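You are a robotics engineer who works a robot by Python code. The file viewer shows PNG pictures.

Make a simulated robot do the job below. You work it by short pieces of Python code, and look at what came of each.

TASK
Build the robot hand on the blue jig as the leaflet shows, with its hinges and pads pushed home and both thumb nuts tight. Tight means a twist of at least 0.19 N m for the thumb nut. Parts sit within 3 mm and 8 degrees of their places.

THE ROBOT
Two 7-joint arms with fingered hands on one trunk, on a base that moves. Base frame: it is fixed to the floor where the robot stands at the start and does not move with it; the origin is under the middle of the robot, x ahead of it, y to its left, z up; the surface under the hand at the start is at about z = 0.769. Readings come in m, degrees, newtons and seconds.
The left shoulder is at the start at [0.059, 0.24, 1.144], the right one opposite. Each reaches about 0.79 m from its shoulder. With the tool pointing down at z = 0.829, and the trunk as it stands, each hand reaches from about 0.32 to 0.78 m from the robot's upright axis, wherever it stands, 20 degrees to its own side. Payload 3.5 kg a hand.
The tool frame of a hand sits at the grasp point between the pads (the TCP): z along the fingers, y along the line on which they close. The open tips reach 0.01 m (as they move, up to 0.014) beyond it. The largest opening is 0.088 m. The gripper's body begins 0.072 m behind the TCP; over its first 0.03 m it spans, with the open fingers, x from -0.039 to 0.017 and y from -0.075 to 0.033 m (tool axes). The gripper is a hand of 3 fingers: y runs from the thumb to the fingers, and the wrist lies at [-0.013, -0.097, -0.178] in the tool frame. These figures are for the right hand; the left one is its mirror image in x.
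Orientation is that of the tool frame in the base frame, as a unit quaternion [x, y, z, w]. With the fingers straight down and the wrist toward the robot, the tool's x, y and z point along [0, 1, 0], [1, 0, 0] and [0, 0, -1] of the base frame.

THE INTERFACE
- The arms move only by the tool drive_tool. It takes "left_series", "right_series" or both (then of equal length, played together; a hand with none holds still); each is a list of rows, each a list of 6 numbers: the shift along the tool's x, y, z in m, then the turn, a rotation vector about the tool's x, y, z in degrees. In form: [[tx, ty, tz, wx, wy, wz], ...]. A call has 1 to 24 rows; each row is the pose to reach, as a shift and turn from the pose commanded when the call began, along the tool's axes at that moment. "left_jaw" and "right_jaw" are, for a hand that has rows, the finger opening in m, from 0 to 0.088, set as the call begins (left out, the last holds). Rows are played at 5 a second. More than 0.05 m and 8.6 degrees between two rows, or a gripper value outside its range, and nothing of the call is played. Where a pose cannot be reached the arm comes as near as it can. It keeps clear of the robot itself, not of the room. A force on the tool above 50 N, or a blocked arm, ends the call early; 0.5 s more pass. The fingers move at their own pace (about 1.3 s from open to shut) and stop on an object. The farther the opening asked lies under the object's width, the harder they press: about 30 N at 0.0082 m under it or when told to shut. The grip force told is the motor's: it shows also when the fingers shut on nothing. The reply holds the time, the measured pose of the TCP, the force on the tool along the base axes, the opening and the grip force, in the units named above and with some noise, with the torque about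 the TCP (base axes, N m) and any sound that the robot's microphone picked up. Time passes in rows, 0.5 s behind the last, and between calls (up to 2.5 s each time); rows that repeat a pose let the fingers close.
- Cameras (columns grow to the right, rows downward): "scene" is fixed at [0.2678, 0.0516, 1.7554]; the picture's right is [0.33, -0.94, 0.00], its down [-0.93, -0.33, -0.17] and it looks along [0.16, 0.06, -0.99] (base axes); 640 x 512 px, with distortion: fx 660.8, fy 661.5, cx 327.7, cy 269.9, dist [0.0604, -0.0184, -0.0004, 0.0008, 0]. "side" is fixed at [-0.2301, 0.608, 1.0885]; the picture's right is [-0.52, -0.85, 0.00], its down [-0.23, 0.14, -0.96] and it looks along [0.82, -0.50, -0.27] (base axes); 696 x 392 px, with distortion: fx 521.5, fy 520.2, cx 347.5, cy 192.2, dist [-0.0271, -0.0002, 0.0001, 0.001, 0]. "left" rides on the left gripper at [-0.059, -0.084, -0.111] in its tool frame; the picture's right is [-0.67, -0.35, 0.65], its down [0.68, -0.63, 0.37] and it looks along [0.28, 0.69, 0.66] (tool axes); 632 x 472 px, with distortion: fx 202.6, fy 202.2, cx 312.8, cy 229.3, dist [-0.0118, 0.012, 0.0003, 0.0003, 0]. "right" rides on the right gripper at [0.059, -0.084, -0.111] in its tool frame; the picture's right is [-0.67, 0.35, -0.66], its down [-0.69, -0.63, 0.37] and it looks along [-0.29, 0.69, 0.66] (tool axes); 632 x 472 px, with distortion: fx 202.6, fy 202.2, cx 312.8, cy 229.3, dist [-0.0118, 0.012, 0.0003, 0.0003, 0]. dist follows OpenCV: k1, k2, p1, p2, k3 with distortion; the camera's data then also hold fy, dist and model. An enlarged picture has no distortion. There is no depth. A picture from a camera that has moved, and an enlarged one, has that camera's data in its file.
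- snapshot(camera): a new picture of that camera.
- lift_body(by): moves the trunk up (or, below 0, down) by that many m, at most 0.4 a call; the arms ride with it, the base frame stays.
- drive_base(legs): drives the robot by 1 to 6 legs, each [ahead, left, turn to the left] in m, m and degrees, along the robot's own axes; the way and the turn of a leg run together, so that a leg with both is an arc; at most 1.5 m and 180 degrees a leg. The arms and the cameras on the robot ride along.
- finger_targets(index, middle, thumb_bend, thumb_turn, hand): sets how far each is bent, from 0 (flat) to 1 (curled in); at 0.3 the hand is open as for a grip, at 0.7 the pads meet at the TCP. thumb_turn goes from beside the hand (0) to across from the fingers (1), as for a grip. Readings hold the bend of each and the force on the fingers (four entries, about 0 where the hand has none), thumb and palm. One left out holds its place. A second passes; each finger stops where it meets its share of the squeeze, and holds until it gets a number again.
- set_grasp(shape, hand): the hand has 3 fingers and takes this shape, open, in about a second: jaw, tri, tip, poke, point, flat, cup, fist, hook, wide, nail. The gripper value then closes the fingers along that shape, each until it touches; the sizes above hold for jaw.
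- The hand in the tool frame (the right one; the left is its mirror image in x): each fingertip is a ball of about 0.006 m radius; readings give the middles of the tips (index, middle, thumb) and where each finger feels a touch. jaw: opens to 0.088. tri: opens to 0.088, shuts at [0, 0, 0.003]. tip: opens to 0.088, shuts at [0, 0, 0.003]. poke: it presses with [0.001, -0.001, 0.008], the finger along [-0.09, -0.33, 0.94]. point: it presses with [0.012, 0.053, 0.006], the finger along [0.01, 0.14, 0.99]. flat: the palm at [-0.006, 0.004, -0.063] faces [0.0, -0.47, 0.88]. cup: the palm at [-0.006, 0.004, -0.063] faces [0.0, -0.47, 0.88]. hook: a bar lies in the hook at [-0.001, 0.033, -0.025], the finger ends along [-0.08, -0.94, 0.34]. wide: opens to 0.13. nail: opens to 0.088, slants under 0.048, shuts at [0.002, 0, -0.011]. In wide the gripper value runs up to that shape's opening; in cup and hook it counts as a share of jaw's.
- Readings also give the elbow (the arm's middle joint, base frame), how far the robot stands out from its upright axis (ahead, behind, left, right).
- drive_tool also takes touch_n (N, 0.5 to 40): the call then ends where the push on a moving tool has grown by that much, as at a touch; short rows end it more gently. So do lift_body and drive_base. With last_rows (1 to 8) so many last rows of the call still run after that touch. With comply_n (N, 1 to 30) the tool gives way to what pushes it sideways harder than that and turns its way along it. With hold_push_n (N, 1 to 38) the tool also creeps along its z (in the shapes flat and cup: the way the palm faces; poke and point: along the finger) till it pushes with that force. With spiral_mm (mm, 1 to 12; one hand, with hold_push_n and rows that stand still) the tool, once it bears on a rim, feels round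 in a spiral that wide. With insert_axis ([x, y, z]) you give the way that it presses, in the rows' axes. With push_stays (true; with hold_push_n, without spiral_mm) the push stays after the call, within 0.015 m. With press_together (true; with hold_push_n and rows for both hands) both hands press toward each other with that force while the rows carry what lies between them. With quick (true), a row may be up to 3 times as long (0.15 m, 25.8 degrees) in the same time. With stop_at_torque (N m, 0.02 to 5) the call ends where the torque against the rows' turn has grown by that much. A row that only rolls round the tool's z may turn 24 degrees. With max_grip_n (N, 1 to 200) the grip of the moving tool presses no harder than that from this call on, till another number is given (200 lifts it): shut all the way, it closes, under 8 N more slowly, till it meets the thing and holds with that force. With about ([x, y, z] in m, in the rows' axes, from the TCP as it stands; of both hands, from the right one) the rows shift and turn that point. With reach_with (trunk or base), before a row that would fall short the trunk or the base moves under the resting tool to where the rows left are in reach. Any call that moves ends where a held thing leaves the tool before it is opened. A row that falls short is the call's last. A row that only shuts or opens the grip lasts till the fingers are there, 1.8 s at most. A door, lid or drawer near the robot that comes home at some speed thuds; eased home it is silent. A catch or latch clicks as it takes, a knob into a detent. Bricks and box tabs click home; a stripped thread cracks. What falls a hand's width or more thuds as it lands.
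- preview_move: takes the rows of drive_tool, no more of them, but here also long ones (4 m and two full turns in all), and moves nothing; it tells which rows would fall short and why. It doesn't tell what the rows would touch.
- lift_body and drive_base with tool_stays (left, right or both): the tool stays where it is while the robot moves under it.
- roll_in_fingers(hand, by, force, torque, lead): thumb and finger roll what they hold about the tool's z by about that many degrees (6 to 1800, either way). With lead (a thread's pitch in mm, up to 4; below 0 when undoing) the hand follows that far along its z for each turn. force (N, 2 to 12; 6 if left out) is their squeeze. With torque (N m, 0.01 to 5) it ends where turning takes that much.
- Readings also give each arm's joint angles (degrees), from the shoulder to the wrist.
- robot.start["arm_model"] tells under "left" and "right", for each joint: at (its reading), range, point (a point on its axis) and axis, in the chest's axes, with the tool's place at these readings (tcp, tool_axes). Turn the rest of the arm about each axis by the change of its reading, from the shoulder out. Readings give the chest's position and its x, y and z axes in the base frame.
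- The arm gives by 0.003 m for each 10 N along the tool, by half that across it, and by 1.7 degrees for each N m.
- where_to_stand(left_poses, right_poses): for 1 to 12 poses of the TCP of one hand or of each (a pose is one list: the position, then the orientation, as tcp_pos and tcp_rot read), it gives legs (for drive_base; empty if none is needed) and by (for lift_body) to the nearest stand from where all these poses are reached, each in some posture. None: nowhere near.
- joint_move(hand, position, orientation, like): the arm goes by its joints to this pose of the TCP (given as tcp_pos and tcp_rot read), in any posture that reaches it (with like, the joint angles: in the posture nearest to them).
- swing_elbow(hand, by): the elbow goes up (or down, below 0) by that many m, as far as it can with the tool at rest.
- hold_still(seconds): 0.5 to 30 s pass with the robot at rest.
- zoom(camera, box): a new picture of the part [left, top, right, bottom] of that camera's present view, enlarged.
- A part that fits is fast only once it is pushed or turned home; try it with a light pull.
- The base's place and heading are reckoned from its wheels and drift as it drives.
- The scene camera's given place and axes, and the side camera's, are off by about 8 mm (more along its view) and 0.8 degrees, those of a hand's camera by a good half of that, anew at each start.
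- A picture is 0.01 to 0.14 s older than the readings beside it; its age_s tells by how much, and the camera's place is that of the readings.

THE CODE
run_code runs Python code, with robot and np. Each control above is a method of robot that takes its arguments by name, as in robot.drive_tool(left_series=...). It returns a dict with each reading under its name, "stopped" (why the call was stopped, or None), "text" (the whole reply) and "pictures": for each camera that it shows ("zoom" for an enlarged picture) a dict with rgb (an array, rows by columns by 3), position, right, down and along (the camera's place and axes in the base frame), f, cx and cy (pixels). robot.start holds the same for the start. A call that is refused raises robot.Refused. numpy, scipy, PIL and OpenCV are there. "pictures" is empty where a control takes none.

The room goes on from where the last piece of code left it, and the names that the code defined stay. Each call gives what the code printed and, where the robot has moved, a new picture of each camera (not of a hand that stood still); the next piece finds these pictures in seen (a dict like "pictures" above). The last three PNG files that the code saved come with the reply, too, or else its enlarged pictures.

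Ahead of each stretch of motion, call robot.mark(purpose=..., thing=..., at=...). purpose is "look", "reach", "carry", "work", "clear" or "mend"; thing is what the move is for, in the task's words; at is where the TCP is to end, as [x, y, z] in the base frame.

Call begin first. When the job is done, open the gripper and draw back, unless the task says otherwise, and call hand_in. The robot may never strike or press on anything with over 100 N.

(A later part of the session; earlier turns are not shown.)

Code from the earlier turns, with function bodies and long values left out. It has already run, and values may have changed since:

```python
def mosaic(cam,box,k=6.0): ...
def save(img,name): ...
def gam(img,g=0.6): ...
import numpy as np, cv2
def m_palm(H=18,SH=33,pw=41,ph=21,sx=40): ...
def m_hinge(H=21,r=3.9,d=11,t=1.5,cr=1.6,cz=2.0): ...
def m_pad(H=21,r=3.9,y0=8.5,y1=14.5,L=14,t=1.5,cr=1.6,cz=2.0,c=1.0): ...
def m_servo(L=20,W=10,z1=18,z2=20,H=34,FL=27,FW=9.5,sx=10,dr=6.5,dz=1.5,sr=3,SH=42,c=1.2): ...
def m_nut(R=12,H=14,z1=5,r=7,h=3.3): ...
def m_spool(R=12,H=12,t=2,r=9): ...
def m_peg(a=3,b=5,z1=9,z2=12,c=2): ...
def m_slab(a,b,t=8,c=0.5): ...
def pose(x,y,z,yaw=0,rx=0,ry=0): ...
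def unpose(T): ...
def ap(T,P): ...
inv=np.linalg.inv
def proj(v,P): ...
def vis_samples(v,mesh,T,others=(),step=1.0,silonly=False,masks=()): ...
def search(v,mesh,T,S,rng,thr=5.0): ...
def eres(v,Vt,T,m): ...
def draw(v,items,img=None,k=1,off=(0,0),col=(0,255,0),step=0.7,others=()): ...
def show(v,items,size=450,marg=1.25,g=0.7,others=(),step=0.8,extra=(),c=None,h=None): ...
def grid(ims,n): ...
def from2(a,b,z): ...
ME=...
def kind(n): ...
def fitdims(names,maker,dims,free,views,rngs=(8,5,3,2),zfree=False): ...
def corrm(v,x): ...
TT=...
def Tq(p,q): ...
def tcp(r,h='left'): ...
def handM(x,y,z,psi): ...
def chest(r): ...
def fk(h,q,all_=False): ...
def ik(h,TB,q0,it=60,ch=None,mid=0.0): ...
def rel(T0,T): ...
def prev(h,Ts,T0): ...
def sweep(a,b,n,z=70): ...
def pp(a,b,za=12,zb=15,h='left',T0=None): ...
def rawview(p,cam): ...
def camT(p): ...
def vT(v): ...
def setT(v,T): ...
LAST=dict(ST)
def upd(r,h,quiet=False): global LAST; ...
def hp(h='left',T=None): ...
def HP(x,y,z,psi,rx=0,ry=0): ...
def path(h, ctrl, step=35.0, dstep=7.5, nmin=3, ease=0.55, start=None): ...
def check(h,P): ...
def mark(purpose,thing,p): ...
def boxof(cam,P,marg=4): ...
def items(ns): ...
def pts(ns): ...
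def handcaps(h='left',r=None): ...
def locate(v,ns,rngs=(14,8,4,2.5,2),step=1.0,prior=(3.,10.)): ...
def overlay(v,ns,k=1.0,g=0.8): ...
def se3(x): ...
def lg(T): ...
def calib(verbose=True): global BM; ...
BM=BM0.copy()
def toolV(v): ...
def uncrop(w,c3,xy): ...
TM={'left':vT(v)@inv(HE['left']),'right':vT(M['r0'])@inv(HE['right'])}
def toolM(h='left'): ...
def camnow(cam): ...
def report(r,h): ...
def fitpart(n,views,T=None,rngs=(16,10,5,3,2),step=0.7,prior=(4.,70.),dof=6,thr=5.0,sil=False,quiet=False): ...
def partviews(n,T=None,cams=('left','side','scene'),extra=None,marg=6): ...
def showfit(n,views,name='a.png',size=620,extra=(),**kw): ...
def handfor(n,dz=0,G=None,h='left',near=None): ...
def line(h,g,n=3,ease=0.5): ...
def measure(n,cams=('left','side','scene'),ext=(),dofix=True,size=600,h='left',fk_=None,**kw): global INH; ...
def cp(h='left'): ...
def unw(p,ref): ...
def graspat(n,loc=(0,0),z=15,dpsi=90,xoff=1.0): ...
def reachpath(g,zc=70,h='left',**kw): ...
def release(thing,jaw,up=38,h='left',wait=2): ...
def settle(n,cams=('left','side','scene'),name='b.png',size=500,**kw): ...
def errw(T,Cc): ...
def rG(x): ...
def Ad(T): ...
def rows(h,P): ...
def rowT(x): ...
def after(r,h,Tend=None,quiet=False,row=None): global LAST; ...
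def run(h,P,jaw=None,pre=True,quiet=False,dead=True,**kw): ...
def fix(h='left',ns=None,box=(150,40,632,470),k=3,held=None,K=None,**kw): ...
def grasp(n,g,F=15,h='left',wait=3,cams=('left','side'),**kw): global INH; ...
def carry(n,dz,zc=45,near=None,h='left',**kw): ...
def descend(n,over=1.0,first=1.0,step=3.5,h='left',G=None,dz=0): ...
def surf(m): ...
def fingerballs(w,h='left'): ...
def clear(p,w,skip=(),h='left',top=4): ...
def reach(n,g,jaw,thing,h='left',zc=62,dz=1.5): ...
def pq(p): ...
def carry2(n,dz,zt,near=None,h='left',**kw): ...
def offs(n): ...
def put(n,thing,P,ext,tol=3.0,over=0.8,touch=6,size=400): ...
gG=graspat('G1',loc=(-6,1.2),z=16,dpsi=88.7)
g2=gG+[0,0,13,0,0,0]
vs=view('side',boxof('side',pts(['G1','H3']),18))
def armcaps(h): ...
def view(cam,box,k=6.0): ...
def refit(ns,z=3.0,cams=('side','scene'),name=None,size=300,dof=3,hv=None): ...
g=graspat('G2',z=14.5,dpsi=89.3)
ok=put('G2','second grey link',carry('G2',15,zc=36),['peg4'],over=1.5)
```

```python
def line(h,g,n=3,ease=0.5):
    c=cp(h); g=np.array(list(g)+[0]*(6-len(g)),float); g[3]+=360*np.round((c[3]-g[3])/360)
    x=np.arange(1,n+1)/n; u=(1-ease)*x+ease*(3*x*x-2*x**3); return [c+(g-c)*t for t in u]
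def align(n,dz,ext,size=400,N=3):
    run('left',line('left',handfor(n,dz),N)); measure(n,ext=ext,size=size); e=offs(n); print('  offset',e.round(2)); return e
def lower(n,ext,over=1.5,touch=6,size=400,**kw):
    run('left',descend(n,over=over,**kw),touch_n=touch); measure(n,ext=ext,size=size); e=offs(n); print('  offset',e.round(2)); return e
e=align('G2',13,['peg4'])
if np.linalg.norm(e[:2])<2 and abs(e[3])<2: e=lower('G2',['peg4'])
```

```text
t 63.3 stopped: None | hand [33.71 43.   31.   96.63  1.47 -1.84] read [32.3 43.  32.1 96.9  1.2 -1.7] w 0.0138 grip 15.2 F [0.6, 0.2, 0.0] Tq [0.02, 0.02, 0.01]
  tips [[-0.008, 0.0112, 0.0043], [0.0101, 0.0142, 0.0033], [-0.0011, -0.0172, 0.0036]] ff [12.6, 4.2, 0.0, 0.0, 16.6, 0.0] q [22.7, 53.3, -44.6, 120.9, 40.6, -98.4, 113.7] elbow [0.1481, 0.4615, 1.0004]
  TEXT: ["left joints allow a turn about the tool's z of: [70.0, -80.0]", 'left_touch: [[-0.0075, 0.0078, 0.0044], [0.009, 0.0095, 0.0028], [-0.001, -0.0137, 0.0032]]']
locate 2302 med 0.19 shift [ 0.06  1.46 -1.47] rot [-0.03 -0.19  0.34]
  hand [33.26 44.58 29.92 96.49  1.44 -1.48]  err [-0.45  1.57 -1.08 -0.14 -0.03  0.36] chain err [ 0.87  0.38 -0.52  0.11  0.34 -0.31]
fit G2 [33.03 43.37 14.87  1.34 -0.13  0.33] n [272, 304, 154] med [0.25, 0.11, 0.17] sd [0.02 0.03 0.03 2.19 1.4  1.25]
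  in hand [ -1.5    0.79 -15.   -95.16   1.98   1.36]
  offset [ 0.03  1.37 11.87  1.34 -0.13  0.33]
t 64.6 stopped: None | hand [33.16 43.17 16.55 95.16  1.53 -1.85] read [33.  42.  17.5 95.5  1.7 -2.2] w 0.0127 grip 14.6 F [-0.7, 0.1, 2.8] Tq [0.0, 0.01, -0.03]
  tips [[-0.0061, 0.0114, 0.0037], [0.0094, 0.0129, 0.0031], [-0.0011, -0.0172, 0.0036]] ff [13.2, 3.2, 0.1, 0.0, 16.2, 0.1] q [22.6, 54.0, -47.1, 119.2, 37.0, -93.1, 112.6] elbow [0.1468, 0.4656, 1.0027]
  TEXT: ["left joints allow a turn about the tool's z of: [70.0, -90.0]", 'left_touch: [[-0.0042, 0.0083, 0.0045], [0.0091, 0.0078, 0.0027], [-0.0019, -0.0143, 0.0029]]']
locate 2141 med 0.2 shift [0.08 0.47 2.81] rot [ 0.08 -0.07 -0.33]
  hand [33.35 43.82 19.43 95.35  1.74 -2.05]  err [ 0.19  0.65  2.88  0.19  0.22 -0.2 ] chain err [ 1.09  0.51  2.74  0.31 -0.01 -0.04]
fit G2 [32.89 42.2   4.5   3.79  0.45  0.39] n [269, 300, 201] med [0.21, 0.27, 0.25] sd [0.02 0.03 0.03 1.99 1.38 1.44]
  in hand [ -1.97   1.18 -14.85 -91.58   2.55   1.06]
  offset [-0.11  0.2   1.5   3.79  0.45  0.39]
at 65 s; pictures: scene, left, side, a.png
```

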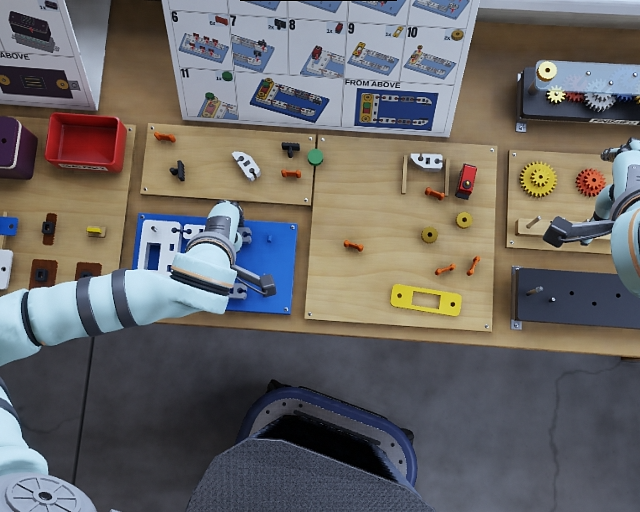

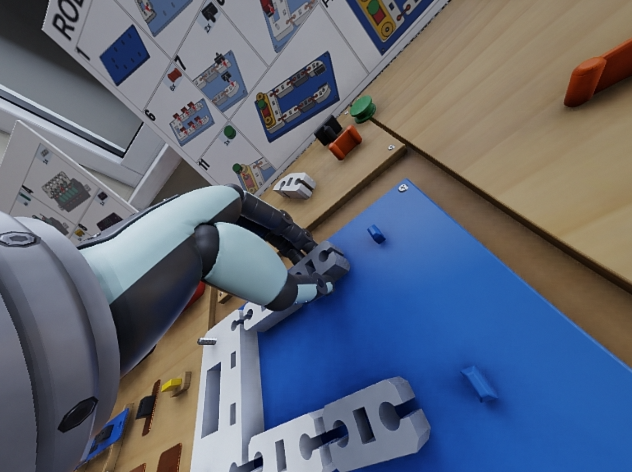

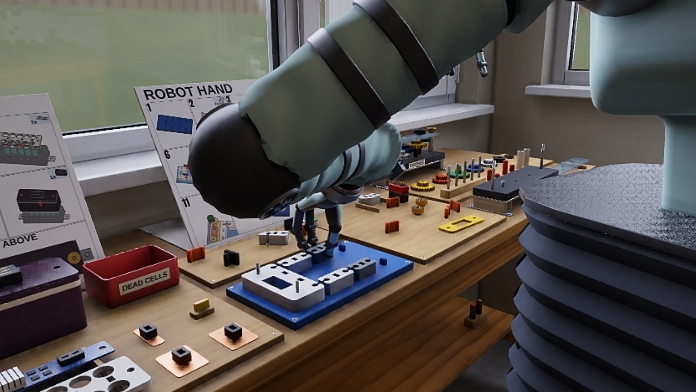

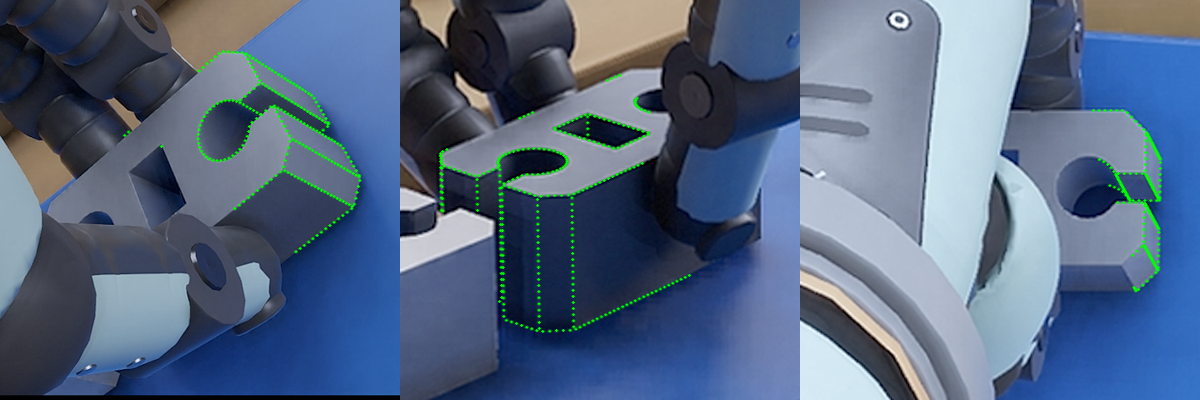

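```python
g=handfor('G2',-0.8); r=run('left',line('left',g,3),touch_n=6)
measure('G2',ext=['peg4'],size=400); print(offs('G2').round(2))
```

```text
t 65.5 stopped: None | hand [33.47 43.71 17.12 91.58  1.13 -2.52] read [32.8 41.5 17.  91.7  1.2 -2.7] w 0.012 grip 15.3 F [1.2, 2.3, 7.4] Tq [0.0, 0.0, 0.04]
  tips [[-0.0064, 0.0124, 0.0043], [0.009, 0.0117, 0.0031], [-0.0027, -0.0173, 0.0029]] ff [15.4, 3.3, 0.1, 0.0, 16.1, 0.0] q [22.8, 56.0, -47.7, 119.3, 36.5, -87.9, 108.6] elbow [0.1458, 0.4688, 1.0112]
  TEXT: ["left joints allow a turn about the tool's z of: [60.0, -90.0]", 'left_touch: [[-0.0068, 0.0087, 0.0038], [0.0096, 0.0085, 0.0028], [-0.002, -0.0134, 0.0026]]']
locate 2080 med 0.22 shift [1.16 0.73 0.28] rot [-0.49 -0.34 -0.23]
  hand [33.34 43.7  17.52 92.17  1.09 -2.29]  err [-0.13 -0.01  0.4   0.59 -0.05  0.23] chain err [0.78 0.24 1.97 0.15 0.28 0.5 ]
fit G2 [32.89 42.1   2.94  3.65  0.11  0.17] n [259, 306, 239] med [0.19, 0.21, 0.14] sd [0.02 0.03 0.03 2.   1.32 1.35]
  in hand [ -1.83   1.1  -14.52 -88.52   2.49   0.89]
[-0.11  0.1  -0.06  3.65  0.11  0.17]
at 65 s; pictures: scene, left, side, a.png
```

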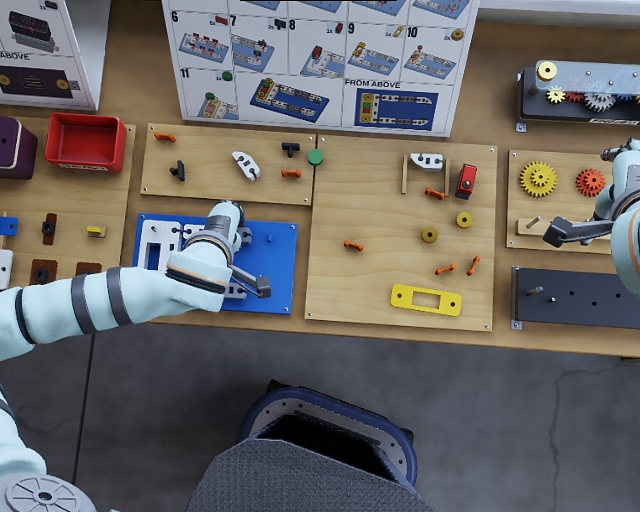

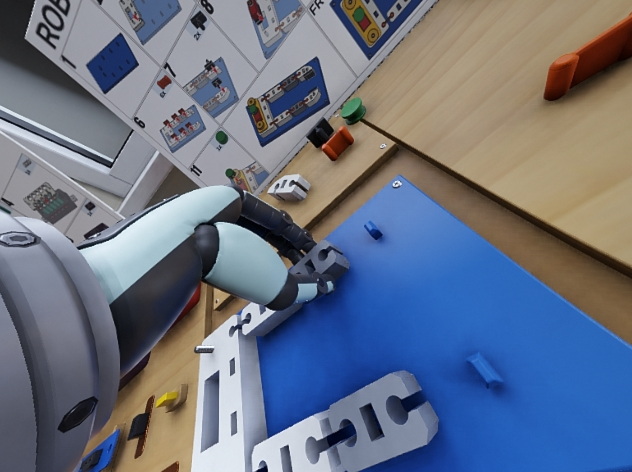

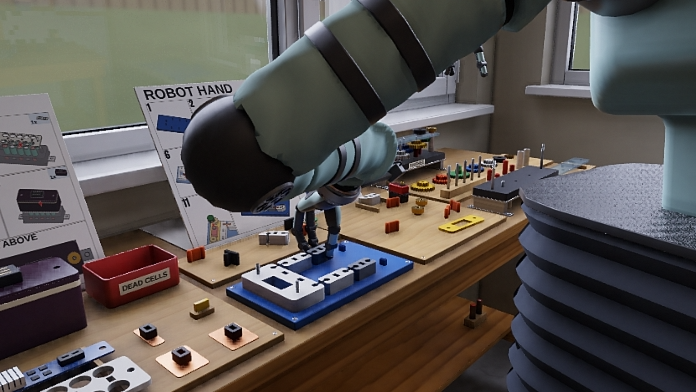

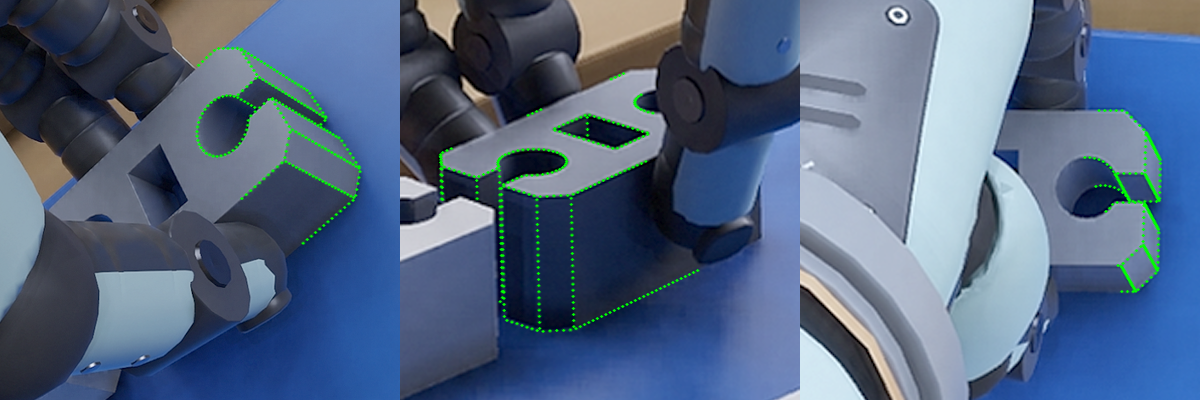

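```python
g=handfor('G2',0.9,pose(33,42,3,-0.7)); r=run('left',line('left',g,3))
measure('G2',ext=['peg4'],size=400); print(offs('G2').round(2))
```

```text
t 66.2 stopped: None | hand [33.53 43.59 18.48 87.82  0.79 -2.52] read [33.3 41.3 17.4 87.7  0.5 -2.7] w 0.0123 grip 15.0 F [0.7, 0.4, 2.5] Tq [-0.01, -0.02, -0.01]
  tips [[-0.0045, 0.0124, 0.0037], [0.0093, 0.0132, 0.0032], [-0.0015, -0.0167, 0.0029]] ff [13.9, 3.5, 0.1, 0.0, 16.4, 0.0] q [23.3, 57.9, -48.3, 119.3, 36.7, -83.3, 104.3] elbow [0.1481, 0.474, 1.0193]
  TEXT: ["left joints allow a turn about the tool's z of: [60.0, -90.0]", 'left_touch: [[-0.0048, 0.009, 0.0042], [0.0084, 0.0092, 0.0028], [-0.0011, -0.0126, 0.0031]]']
locate 2204 med 0.24 shift [ 0.29  0.28 -0.23] rot [-0.29  0.08 -0.51]
  hand [33.66 43.16 17.76 88.32  0.68 -2.82]  err [ 0.13 -0.43 -0.71  0.49 -0.12 -0.3 ] chain err [ 0.85 -0.21  0.91  0.01 -0.12  0.76]
fit G2 [32.97 41.81  2.96 -0.77 -0.02  0.12] n [269, 232, 262] med [0.2, 0.18, 0.17] sd [0.02 0.04 0.03 2.06 1.35 1.49]
  in hand [ -1.56   1.36 -14.73 -89.08   2.91   0.78]
[-0.03 -0.19 -0.04 -0.77 -0.02  0.12]
at 66 s; pictures: scene, left, side, a.png
```

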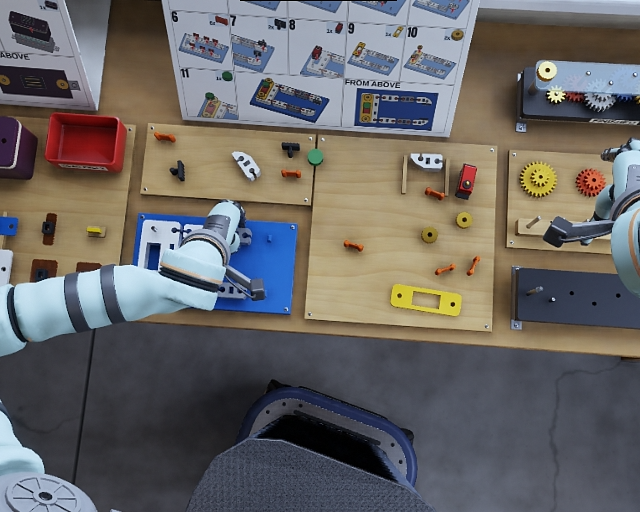

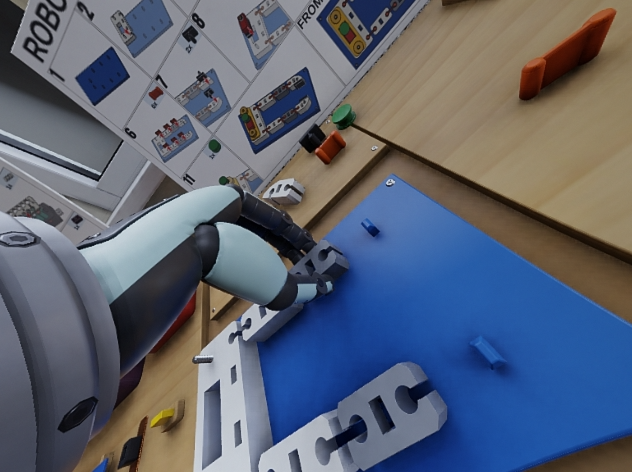

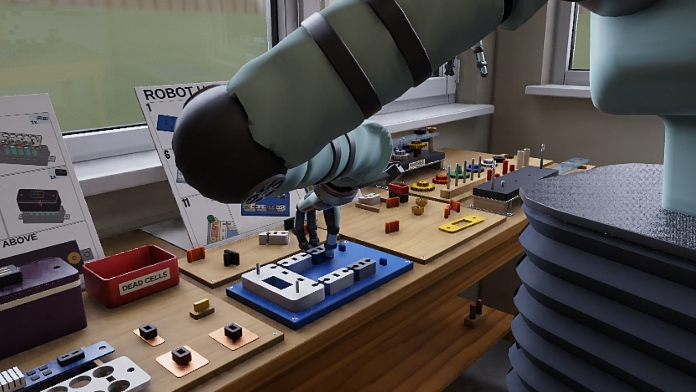

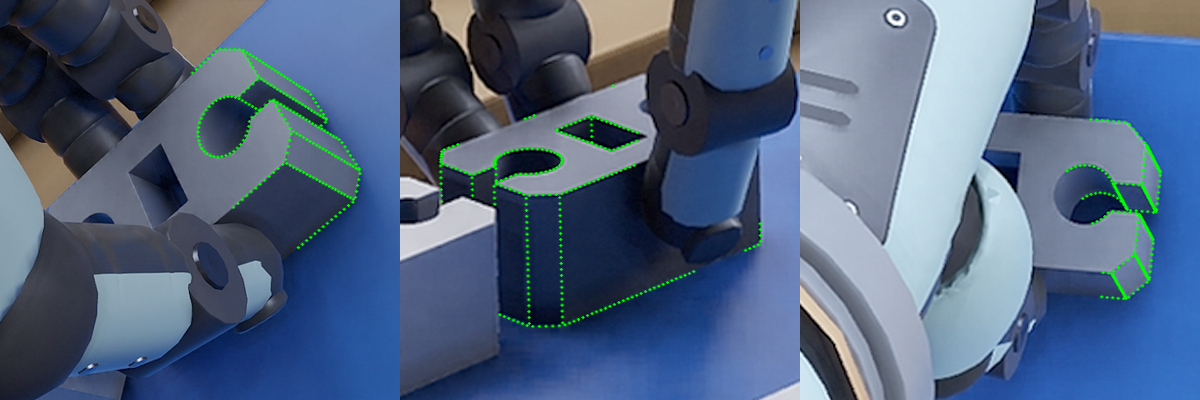

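```python
def soft(P):
    P=list(P)
    if len(P)<24 and len(P)>1: P=P[:-1]+[P[-2]+(P[-1]-P[-2])*0.72,P[-1]]
    return P
def reach(n,g,jaw,thing,h='left',zc=62,dz=1.0):
    g2=np.array(g,float); g2[2]+=dz; print('clearance',clear(g,jaw,h=h))
    P=soft(reachpath(g2,zc,h)); mark('reach',thing,g); r=run(h,P,jaw=jaw); return fix(h)
r=release('second grey link',34,up=28)
g=graspat('T1',loc=(-8,0),z=14.5,dpsi=-90.5,xoff=0)
v=reach('T1',g,35,'tip link of the near finger',zc=55)
refit(['G2'])
r=grasp('T1',g,wait=4)
P=soft(carry('T1',16,zc=38,near=-90,dstep=8.0)); print(np.array(P).round(0)[[0,1,2,3,-5,-4,-3,-2,-1]],len(P)); print(check('left',P))
print(check('left',P[::2]+[handfor('T1',-1,near=-90)]))
```

```text
t 68.7 stopped: None | hand [33.62 43.29 45.98 88.17  0.71 -2.73] read [32.3 41.1 45.2 87.6  0.5 -2.7] w 0.0332 grip 0.1 F [-0.5, -0.8, -0.6] Tq [0.01, -0.01, -0.03]
  tips [[-0.0045, 0.0231, 0.0026], [0.009, 0.0232, 0.0035], [-0.0004, -0.0243, 0.0031]] ff [0.0, 0.0, 0.0, 0.1, 0.1, 0.0] q [24.3, 60.0, -46.0, 123.3, 41.7, -87.2, 104.9] elbow [0.1477, 0.4787, 1.0299]
  TEXT: ["left joints allow a turn about the tool's z of: [50.0, -90.0]"]
clearance [(6.2, 'T1'), (17.0, 'H2'), (19.1, 'P2'), (50.2, 'Sp')]
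t 71.4 stopped: None | hand [ 43.66 148.46  15.5   37.57   0.     0.  ] read [ 43.  146.1  14.4  37.3   0.1  -0.1] w 0.0335 grip 0.0 F [-1.1, -0.1, 0.2] Tq [0.01, 0.0, 0.0]
  tips [[-0.0045, 0.0231, 0.0026], [0.0088, 0.0239, 0.0038], [-0.0004, -0.0243, 0.0031]] ff [0.1, 0.1, 0.1, 0.0, 0.0, 0.0] q [45.0, 61.2, -60.9, 86.6, 82.6, -36.5, 5.2] elbow [0.2185, 0.4667, 1.0775]
  TEXT: ["left joints allow a turn about the tool's z of: [0.0, 0.0]"]
locate 1893 med 0.27 shift [-1.22  0.11 -1.14] rot [ 0.37 -0.14  0.13]
  hand [ 43.33 148.86  14.87  37.3    0.23  -0.22]  err [-0.33  0.4  -0.63 -0.27  0.23 -0.22] chain err [-0.33  0.4  -0.63  0.23 -0.22 -0.27]
fit G2 [32.94 41.9   3.   -2.04  0.    0.  ] n [497, 693] med [0.12, 0.15] sd [0.02 0.01 0.95]
t 72.7 stopped: None | hand [ 43.66 148.46  14.5   37.57   0.     0.  ] read [ 44.2 146.5  13.9  37.8  -0.2   0.1] w 0.0183 grip 14.7 F [-0.3, 1.2, -0.2] Tq [0.0, 0.02, 0.02]
  tips [[-0.005, 0.0145, 0.003], [0.0095, 0.0139, 0.0042], [-0.0001, -0.0158, 0.0025]] ff [5.8, 3.2, 0.0, 0.0, 9.1, 0.0] q [45.3, 61.2, -61.1, 86.6, 82.4, -37.1, 6.4] elbow [0.2193, 0.4664, 1.075]
  TEXT: ["left joints allow a turn about the tool's z of: [90.0, 0.0]", 'left_mean force: [0.32, -0.43, 0.11]', 'left_touch: [[-0.0048, 0.0114, 0.0035], [0.0095, 0.0096, 0.0043], [0.0001, -0.0108, 0.0016]]']
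locate 1808 med 0.26 shift [ 0.35 -0.02  0.54] rot [-0.15  0.2  -0.18]
  hand [ 43.71 148.    14.57  37.72  -0.27   0.02]  err [ 0.05 -0.46  0.07  0.15 -0.27  0.02] chain err [-0.18 -0.23 -0.34 -0.13 -0.11 -0.02]
fit T1 [ 38.24 154.16   0.21 129.34  -0.13   0.02] n [239, 482] med [0.23, 0.15] sd [0.02 0.08 0.04 2.64 1.29 1.79]
  in hand [ -0.51   8.27 -14.33  91.61   0.11  -0.08]
[[ 44. 148.  29.  37.  -0.   0.]
 [ 44. 144.  46.  35.  -0.   0.]
 [ 45. 137.  57.  30.  -0.   0.]
 [ 47. 129.  60.  25.  -0.   0.]
 [ 72. -28.  60. -82.   0.   0.]
 [ 73. -35.  57. -87.   0.   0.]
 [ 74. -41.  47. -91.   0.   0.]
 [ 74. -42.  37. -91.   0.   0.]
 [ 74. -42.  33. -92.   0.   0.]] 23
every row is in reach
every row is in reach
at 73 s; pictures: scene, left, side, b.png
```

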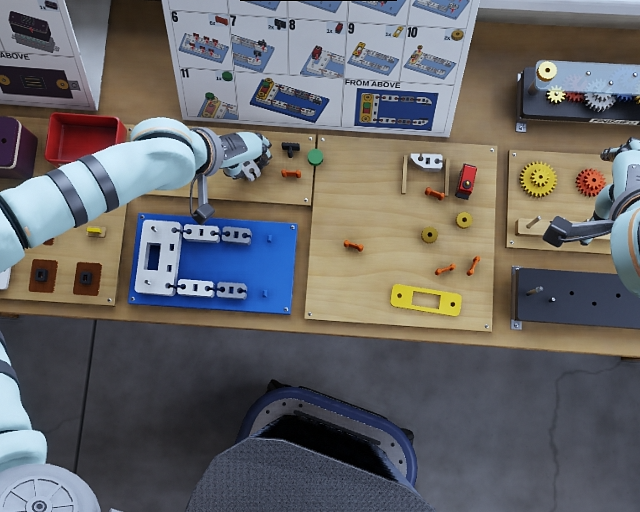

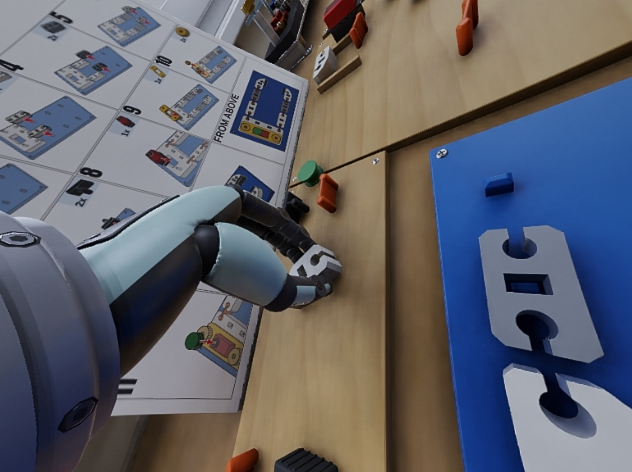

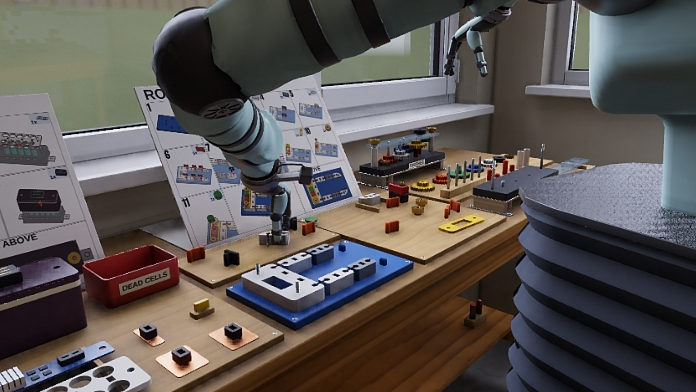

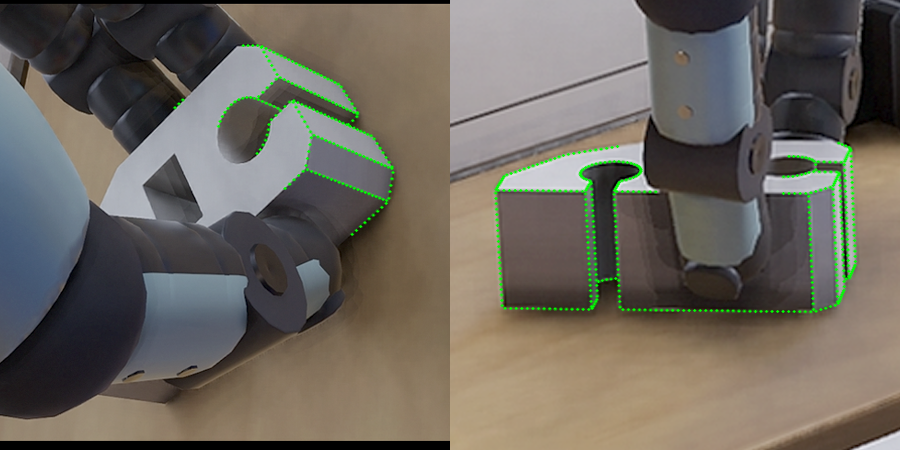

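```python
mark('carry','tip link of the near finger',handfor('T1')); r=run('left',P)
measure('T1',ext=['peg7'],size=450); print(offs('T1').round(2))
```

```text
t 77.9 stopped: None | hand [ 73.75 -42.3   33.34 -91.61   0.09   0.11] read [ 74.2 -45.2  32.6 -91.6   0.2   0.3] w 0.0159 grip 14.8 F [-1.0, 0.9, 0.0] Tq [-0.01, -0.01, -0.03]
  tips [[-0.0045, 0.0137, 0.0022], [0.0095, 0.0147, 0.0036], [-0.0001, -0.0151, 0.0023]] ff [9.0, 4.9, 0.1, 0.0, 13.9, 0.0] q [54.1, 49.9, -67.7, 95.3, 134.9, -109.6, -78.4] elbow [0.269, 0.4149, 1.0658]
  TEXT: ["left joints allow a turn about the tool's z of: [140.0, -240.0]", 'left_touch: [[-0.0042, 0.0103, 0.0035], [0.0091, 0.0096, 0.0028], [0.0002, -0.0118, 0.0016]]']
locate 3004 med 0.3 shift [ 0.32  1.29 -0.9 ] rot [ 0.14  0.01 -0.03]
  hand [ 73.81 -41.26  32.5  -91.69  -0.01   0.18]  err [ 0.06  1.04 -0.84 -0.08 -0.09  0.08] chain err [ 0.06  1.04 -0.84 -0.09  0.08 -0.08]
fit T1 [ 82.25 -41.25  18.43   1.35   0.2   -0.48] n [226, 349, 150] med [0.2, 0.2, 0.16] sd [0.01 0.02 0.03 2.14 1.49 1.1 ]
  in hand [ -0.26   8.48 -14.04  93.03   0.66   0.22]
[ 0.25  0.75 15.43  1.35  0.2  -0.48]
at 78 s; pictures: scene, left, side, a.png
```

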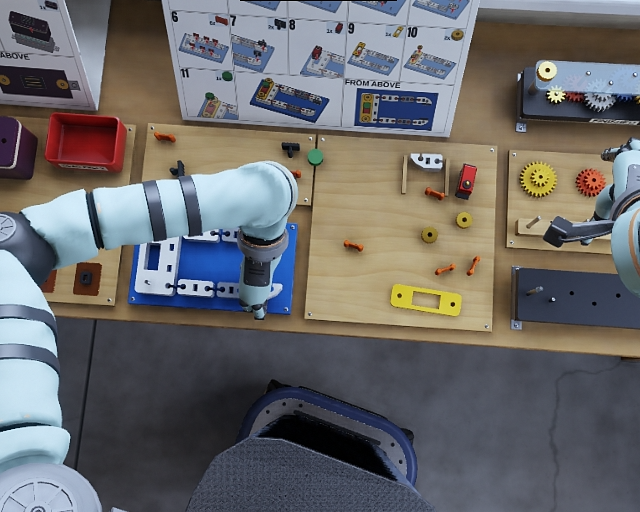

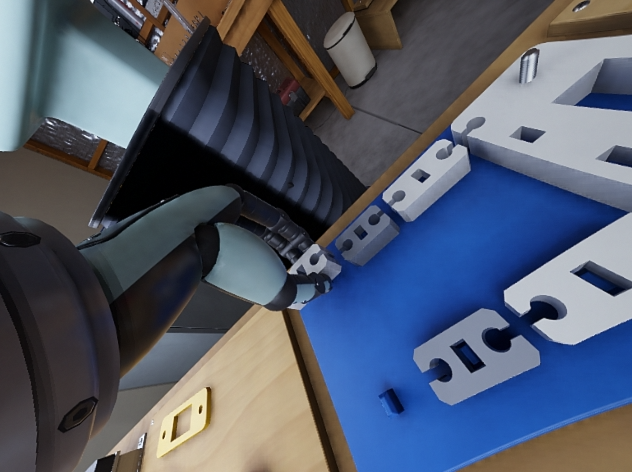

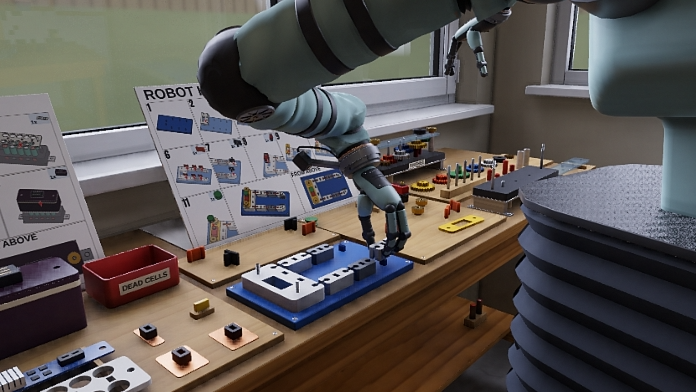

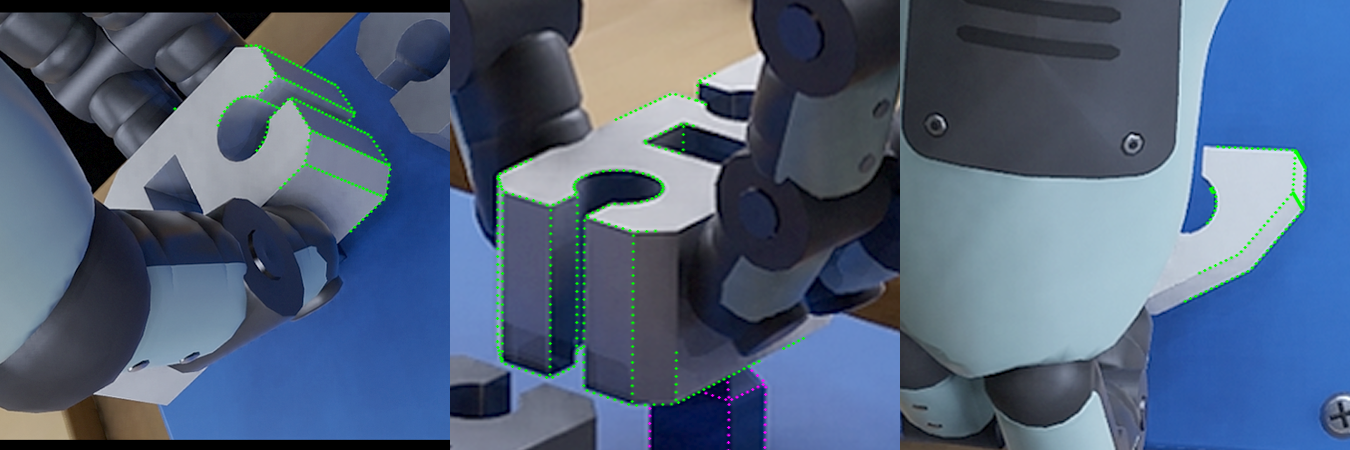

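```python
e=lower('T1',['peg7'],over=1.2)
gT=graspat('T2',loc=(-5,0),z=14.5,dpsi=269.0,xoff=0); print(gT,clear(gT,33))
c=cp(); Pv=[c+[0,0,28,0,0,0]]+[np.r_[c[:2]+(gT[:2]-c[:2])*t,70,c[3]+(gT[3]-c[3])*t,0,0] for t in np.linspace(0.1,1,8)]+[gT]
Pv+=[np.r_[gT[:2]+(np.array([77,42])-gT[:2])*t,65,gT[3]+(-91-gT[3])*t,0,0] for t in np.linspace(0,1,8)]+[np.array([77,42,17,-91,0,0])]
print(check('left',Pv[:10])); 
try: print(check('left',Pv))
except Exception as ex: print(ex)
```

```text
t 79.4 stopped: None | hand [ 73.68 -41.76  15.94 -93.03  -0.19   0.67] read [ 74.2 -44.2  16.9 -93.1  -0.    0.8] w 0.0159 grip 14.8 F [-1.0, 0.3, 2.6] Tq [-0.01, 0.03, -0.05]
  tips [[-0.0045, 0.0137, 0.0022], [0.0095, 0.0147, 0.0036], [-0.0001, -0.0151, 0.0023]] ff [9.4, 5.8, 0.0, 0.0, 14.6, 0.0] q [53.3, 48.0, -68.4, 92.6, 133.5, -110.2, -80.2] elbow [0.2722, 0.4102, 1.0544]
  TEXT: ["left joints allow a turn about the tool's z of: [130.0, -240.0]", 'left_touch: [[-0.0039, 0.0111, 0.0026], [0.009, 0.0094, 0.0028], [0.0001, -0.012, 0.002]]']
locate 2580 med 0.3 shift [0.05 0.45 1.6 ] rot [ 0.02  0.08 -0.  ]
  hand [ 73.56 -41.28  17.42 -93.08  -0.15   0.73]  err [-0.12  0.48  1.48 -0.04  0.04  0.06] chain err [-0.08  1.1   0.98 -0.02  0.1  -0.09]
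fit T1 [ 82.06 -41.71   3.35  -0.82  -0.11   0.03] n [213, 211, 145] med [0.27, 0.19, 0.2] sd [0.02 0.03 0.04 2.42 1.73 1.26]
  in hand [ -0.07   8.69 -13.96  92.25   0.7    0.08]
  offset [ 0.06  0.29  0.35 -0.82 -0.11  0.03]
[319.5455 177.6498  14.5     90.9016   0.       0.    ] [(5.1, 'T2'), (6.0, 'H4'), (17.2, 'rail2'), (22.8, 'rail1')]
left hand would fall short: row 9 (row 9: the arm is stretched; short by 0.033 m and 253.0 degrees; another posture of the arm reaches the last pose; with reach_with the robot looks for a place from which the rows are in reach)
left hand would fall short: row 9, 12 (row 9: the arm is stretched; short by 0.033 m and 253.0 degrees; another posture of the arm reaches the last pose; with reach_with the robot looks for a place from which the rows are in reach)
at 79 s; pictures: scene, left, side, a.png
```

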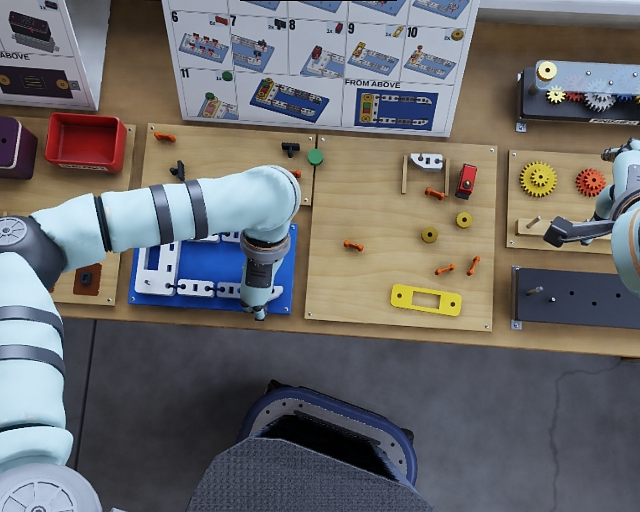

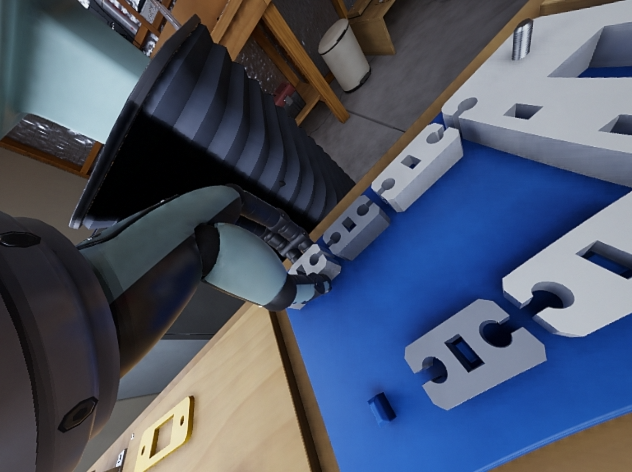

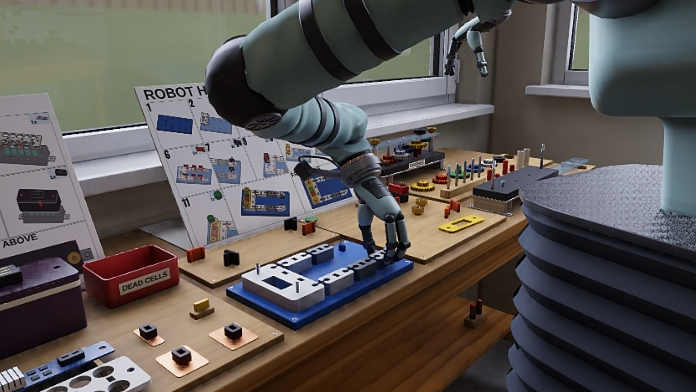

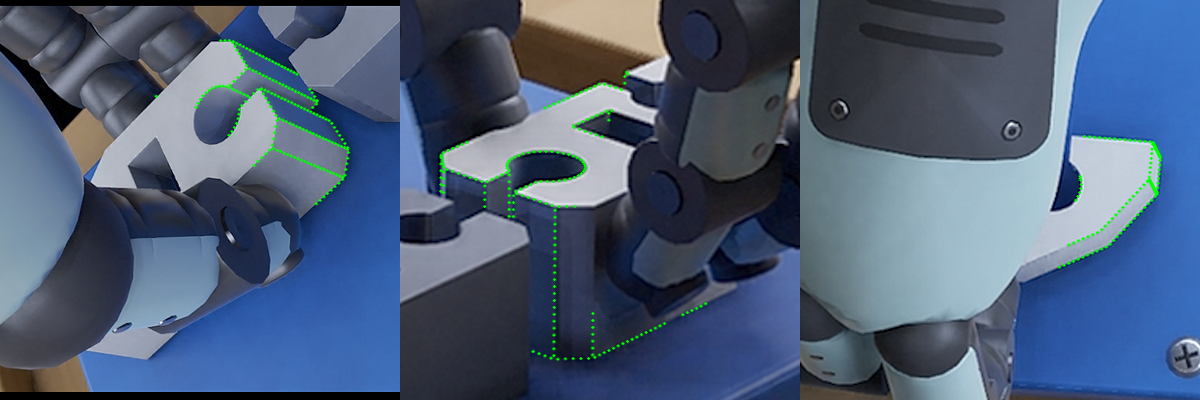

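```python
_rows=rows
def rows(h,P):
    out=_rows(h,P); last=np.zeros(3)
    for x in out:
        w=np.array(x[3:]); n=np.linalg.norm(w)
        if n>90:
            alt=w*(n-360)/n
            if np.linalg.norm(alt-last)<np.linalg.norm(w-last): w=alt
        x[3:]=[float(a) for a in w]; last=w
    return out
print(check('left',Pv))
c=cp()+[0,0,30,0,0,0]
ctrl=[np.r_[c[:2]+(gT[:2]-c[:2])*0.1,62,c[3]+(gT[3]-c[3])*0.2,0,0],np.r_[c[:2]+(gT[:2]-c[:2])*0.85,66,c[3]+(gT[3]-c[3])*0.92,0,0],np.r_[gT[:2],52,gT[3:]],np.r_[gT[:2],38,gT[3:]]]
Pn=path('left',ctrl,start=c,dstep=8.2); print(len(Pn)); print(np.array(Pn).round(0)[::3]); print(abs(np.diff([c[3]]+[p[3] for p in Pn])).max())
print(check('left',[c]+Pn[1::2]+[gT]))
save(np.zeros((8,8,3),np.uint8),'a.png')
```

```text
every row is in reach
24
[[ 79. -37.  50. -86.  -0.   1.]
 [ 99. -19.  56. -64.  -0.   0.]
 [125.   4.  60. -41.  -0.   0.]
 [155.  31.  63. -17.  -0.   0.]
 [187.  60.  64.   8.  -0.   0.]
 [221.  90.  64.  32.   0.   0.]
 [255. 120.  64.  56.   0.   0.]
 [291. 152.  61.  78.   0.   0.]]
8.111066449419482
every row is in reach
at 79 s; pictures: scene, side, a.png
```

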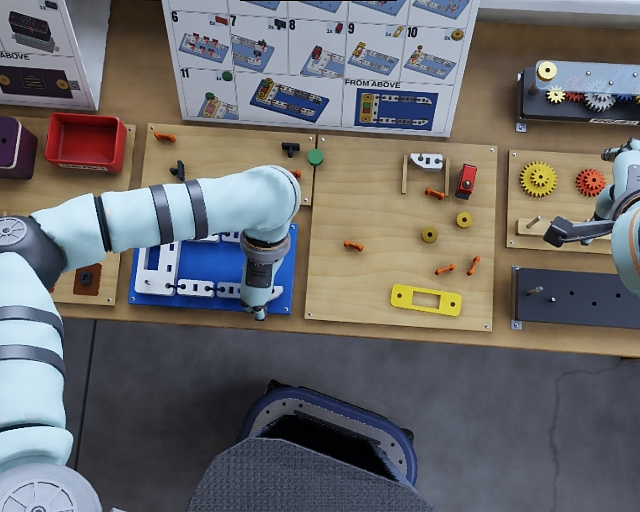

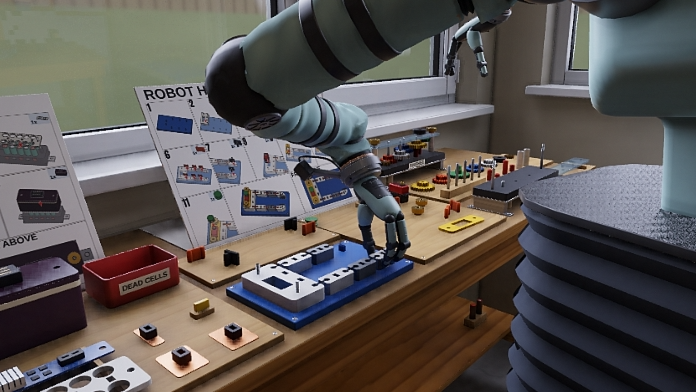

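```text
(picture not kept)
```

```python
r=release('tip link of the near finger',33,up=30)
c=cp()
ctrl=[np.r_[c[:2]+(gT[:2]-c[:2])*0.1,62,c[3]+(gT[3]-c[3])*0.2,0,0],np.r_[c[:2]+(gT[:2]-c[:2])*0.85,66,c[3]+(gT[3]-c[3])*0.92,0,0],np.r_[gT[:2],52,gT[3:]],np.r_[gT[:2],40,gT[3:]]]
mark('reach','tip link of the far finger',gT); r=run('left',path('left',ctrl,start=c,dstep=8.2))
v=fix()
r=run('left',[np.r_[gT[:2],z,gT[3:]] for z in (35,27,20,16,14.5)])
v=fix(); print(clear(hp(),33))
refit(['T1','G1','G2'],name='a.png',size=280);
```

```text
t 81.8 stopped: None | hand [ 73.59 -41.43  46.98 -93.06  -0.16   0.71] read [ 73.5 -44.3  46.7 -93.1  -0.    0.8] w 0.0321 grip 0.0 F [-0.3, 0.3, 0.3] Tq [-0.01, -0.01, 0.0]
  tips [[-0.0043, 0.0233, 0.0026], [0.0096, 0.0222, 0.0041], [0.0002, -0.0238, 0.0026]] ff [0.0, 0.1, 0.0, 0.1, 0.0, 0.0] q [56.1, 50.6, -68.5, 96.6, 137.2, -111.1, -77.2] elbow [0.2744, 0.4157, 1.0736]
  TEXT: ["left joints allow a turn about the tool's z of: [140.0, -240.0]"]
t 87.6 stopped: None | hand [319.55 177.65  40.    90.9    0.     0.  ] read [320.2 175.2  36.7  90.7   0.    0. ] w 0.0321 grip 0.0 F [0.4, 0.1, -0.5] Tq [0.01, 0.0, -0.02]
  tips [[-0.0043, 0.0233, 0.0026], [0.0096, 0.0222, 0.0041], [0.0002, -0.0238, 0.0026]] ff [0.1, 0.0, 0.1, 0.0, 0.1, 0.0] q [67.0, 6.4, -56.1, 45.6, 41.3, -79.9, 96.3] elbow [0.3209, 0.1889, 1.0449]
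  TEXT: ["left joints allow a turn about the tool's z of: [80.0, -20.0]"]
locate 1519 med 0.36 shift [ 2.16 -0.57 -2.92] rot [ 0.21 -0.1   0.27]
  hand [321.8  177.63  37.45  90.61   0.13   0.17]  err [ 2.25 -0.02 -2.55 -0.29  0.13  0.17] chain err [ 2.25 -0.02 -2.55  0.13  0.17 -0.29]
t 89.0 stopped: None | hand [319.55 177.65  14.5   90.9    0.     0.  ] read [318.1 174.9  14.4  91.1   0.    0.2] w 0.0321 grip 0.0 F [0.6, 0.1, 0.2] Tq [-0.01, -0.01, 0.0]
  tips [[-0.0043, 0.0233, 0.0026], [0.0096, 0.0222, 0.0041], [0.0002, -0.0238, 0.0026]] ff [0.0, 0.0, 0.1, 0.0, 0.1, 0.0] q [66.7, 4.1, -57.4, 39.6, 39.1, -74.6, 95.3] elbow [0.3203, 0.1798, 1.0443]
  TEXT: ["left joints allow a turn about the tool's z of: [60.0, -10.0]"]
locate 1322 med 0.35 shift [ 0.6  -0.61 -0.06] rot [-0.13 -0.3  -0.04]
  hand [319.43 177.03  14.85  91.12   0.12   0.21]  err [-0.11 -0.62  0.35  0.22  0.12  0.21] chain err [ 1.11 -0.47 -0.95  0.21  0.29  0.06]
[(4.5, 'T2'), (5.7, 'H4'), (17.2, 'rail2'), (22.4, 'rail1')]
fit T1 [ 82.23 -41.72   3.    -1.16   0.     0.  ] n [497] med [0.14] sd [0.04 0.03 1.49]
fit G1 [ 33.28 -41.92   3.    -0.02   0.     0.  ] n [465] med [0.11] sd [0.04 0.03 1.74]
fit G2 [32.96 41.93  3.   -1.98  0.    0.  ] n [497, 424] med [0.11, 0.16] sd [0.02 0.02 1.21]
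at 89 s; pictures: scene, left, side, a.png
```

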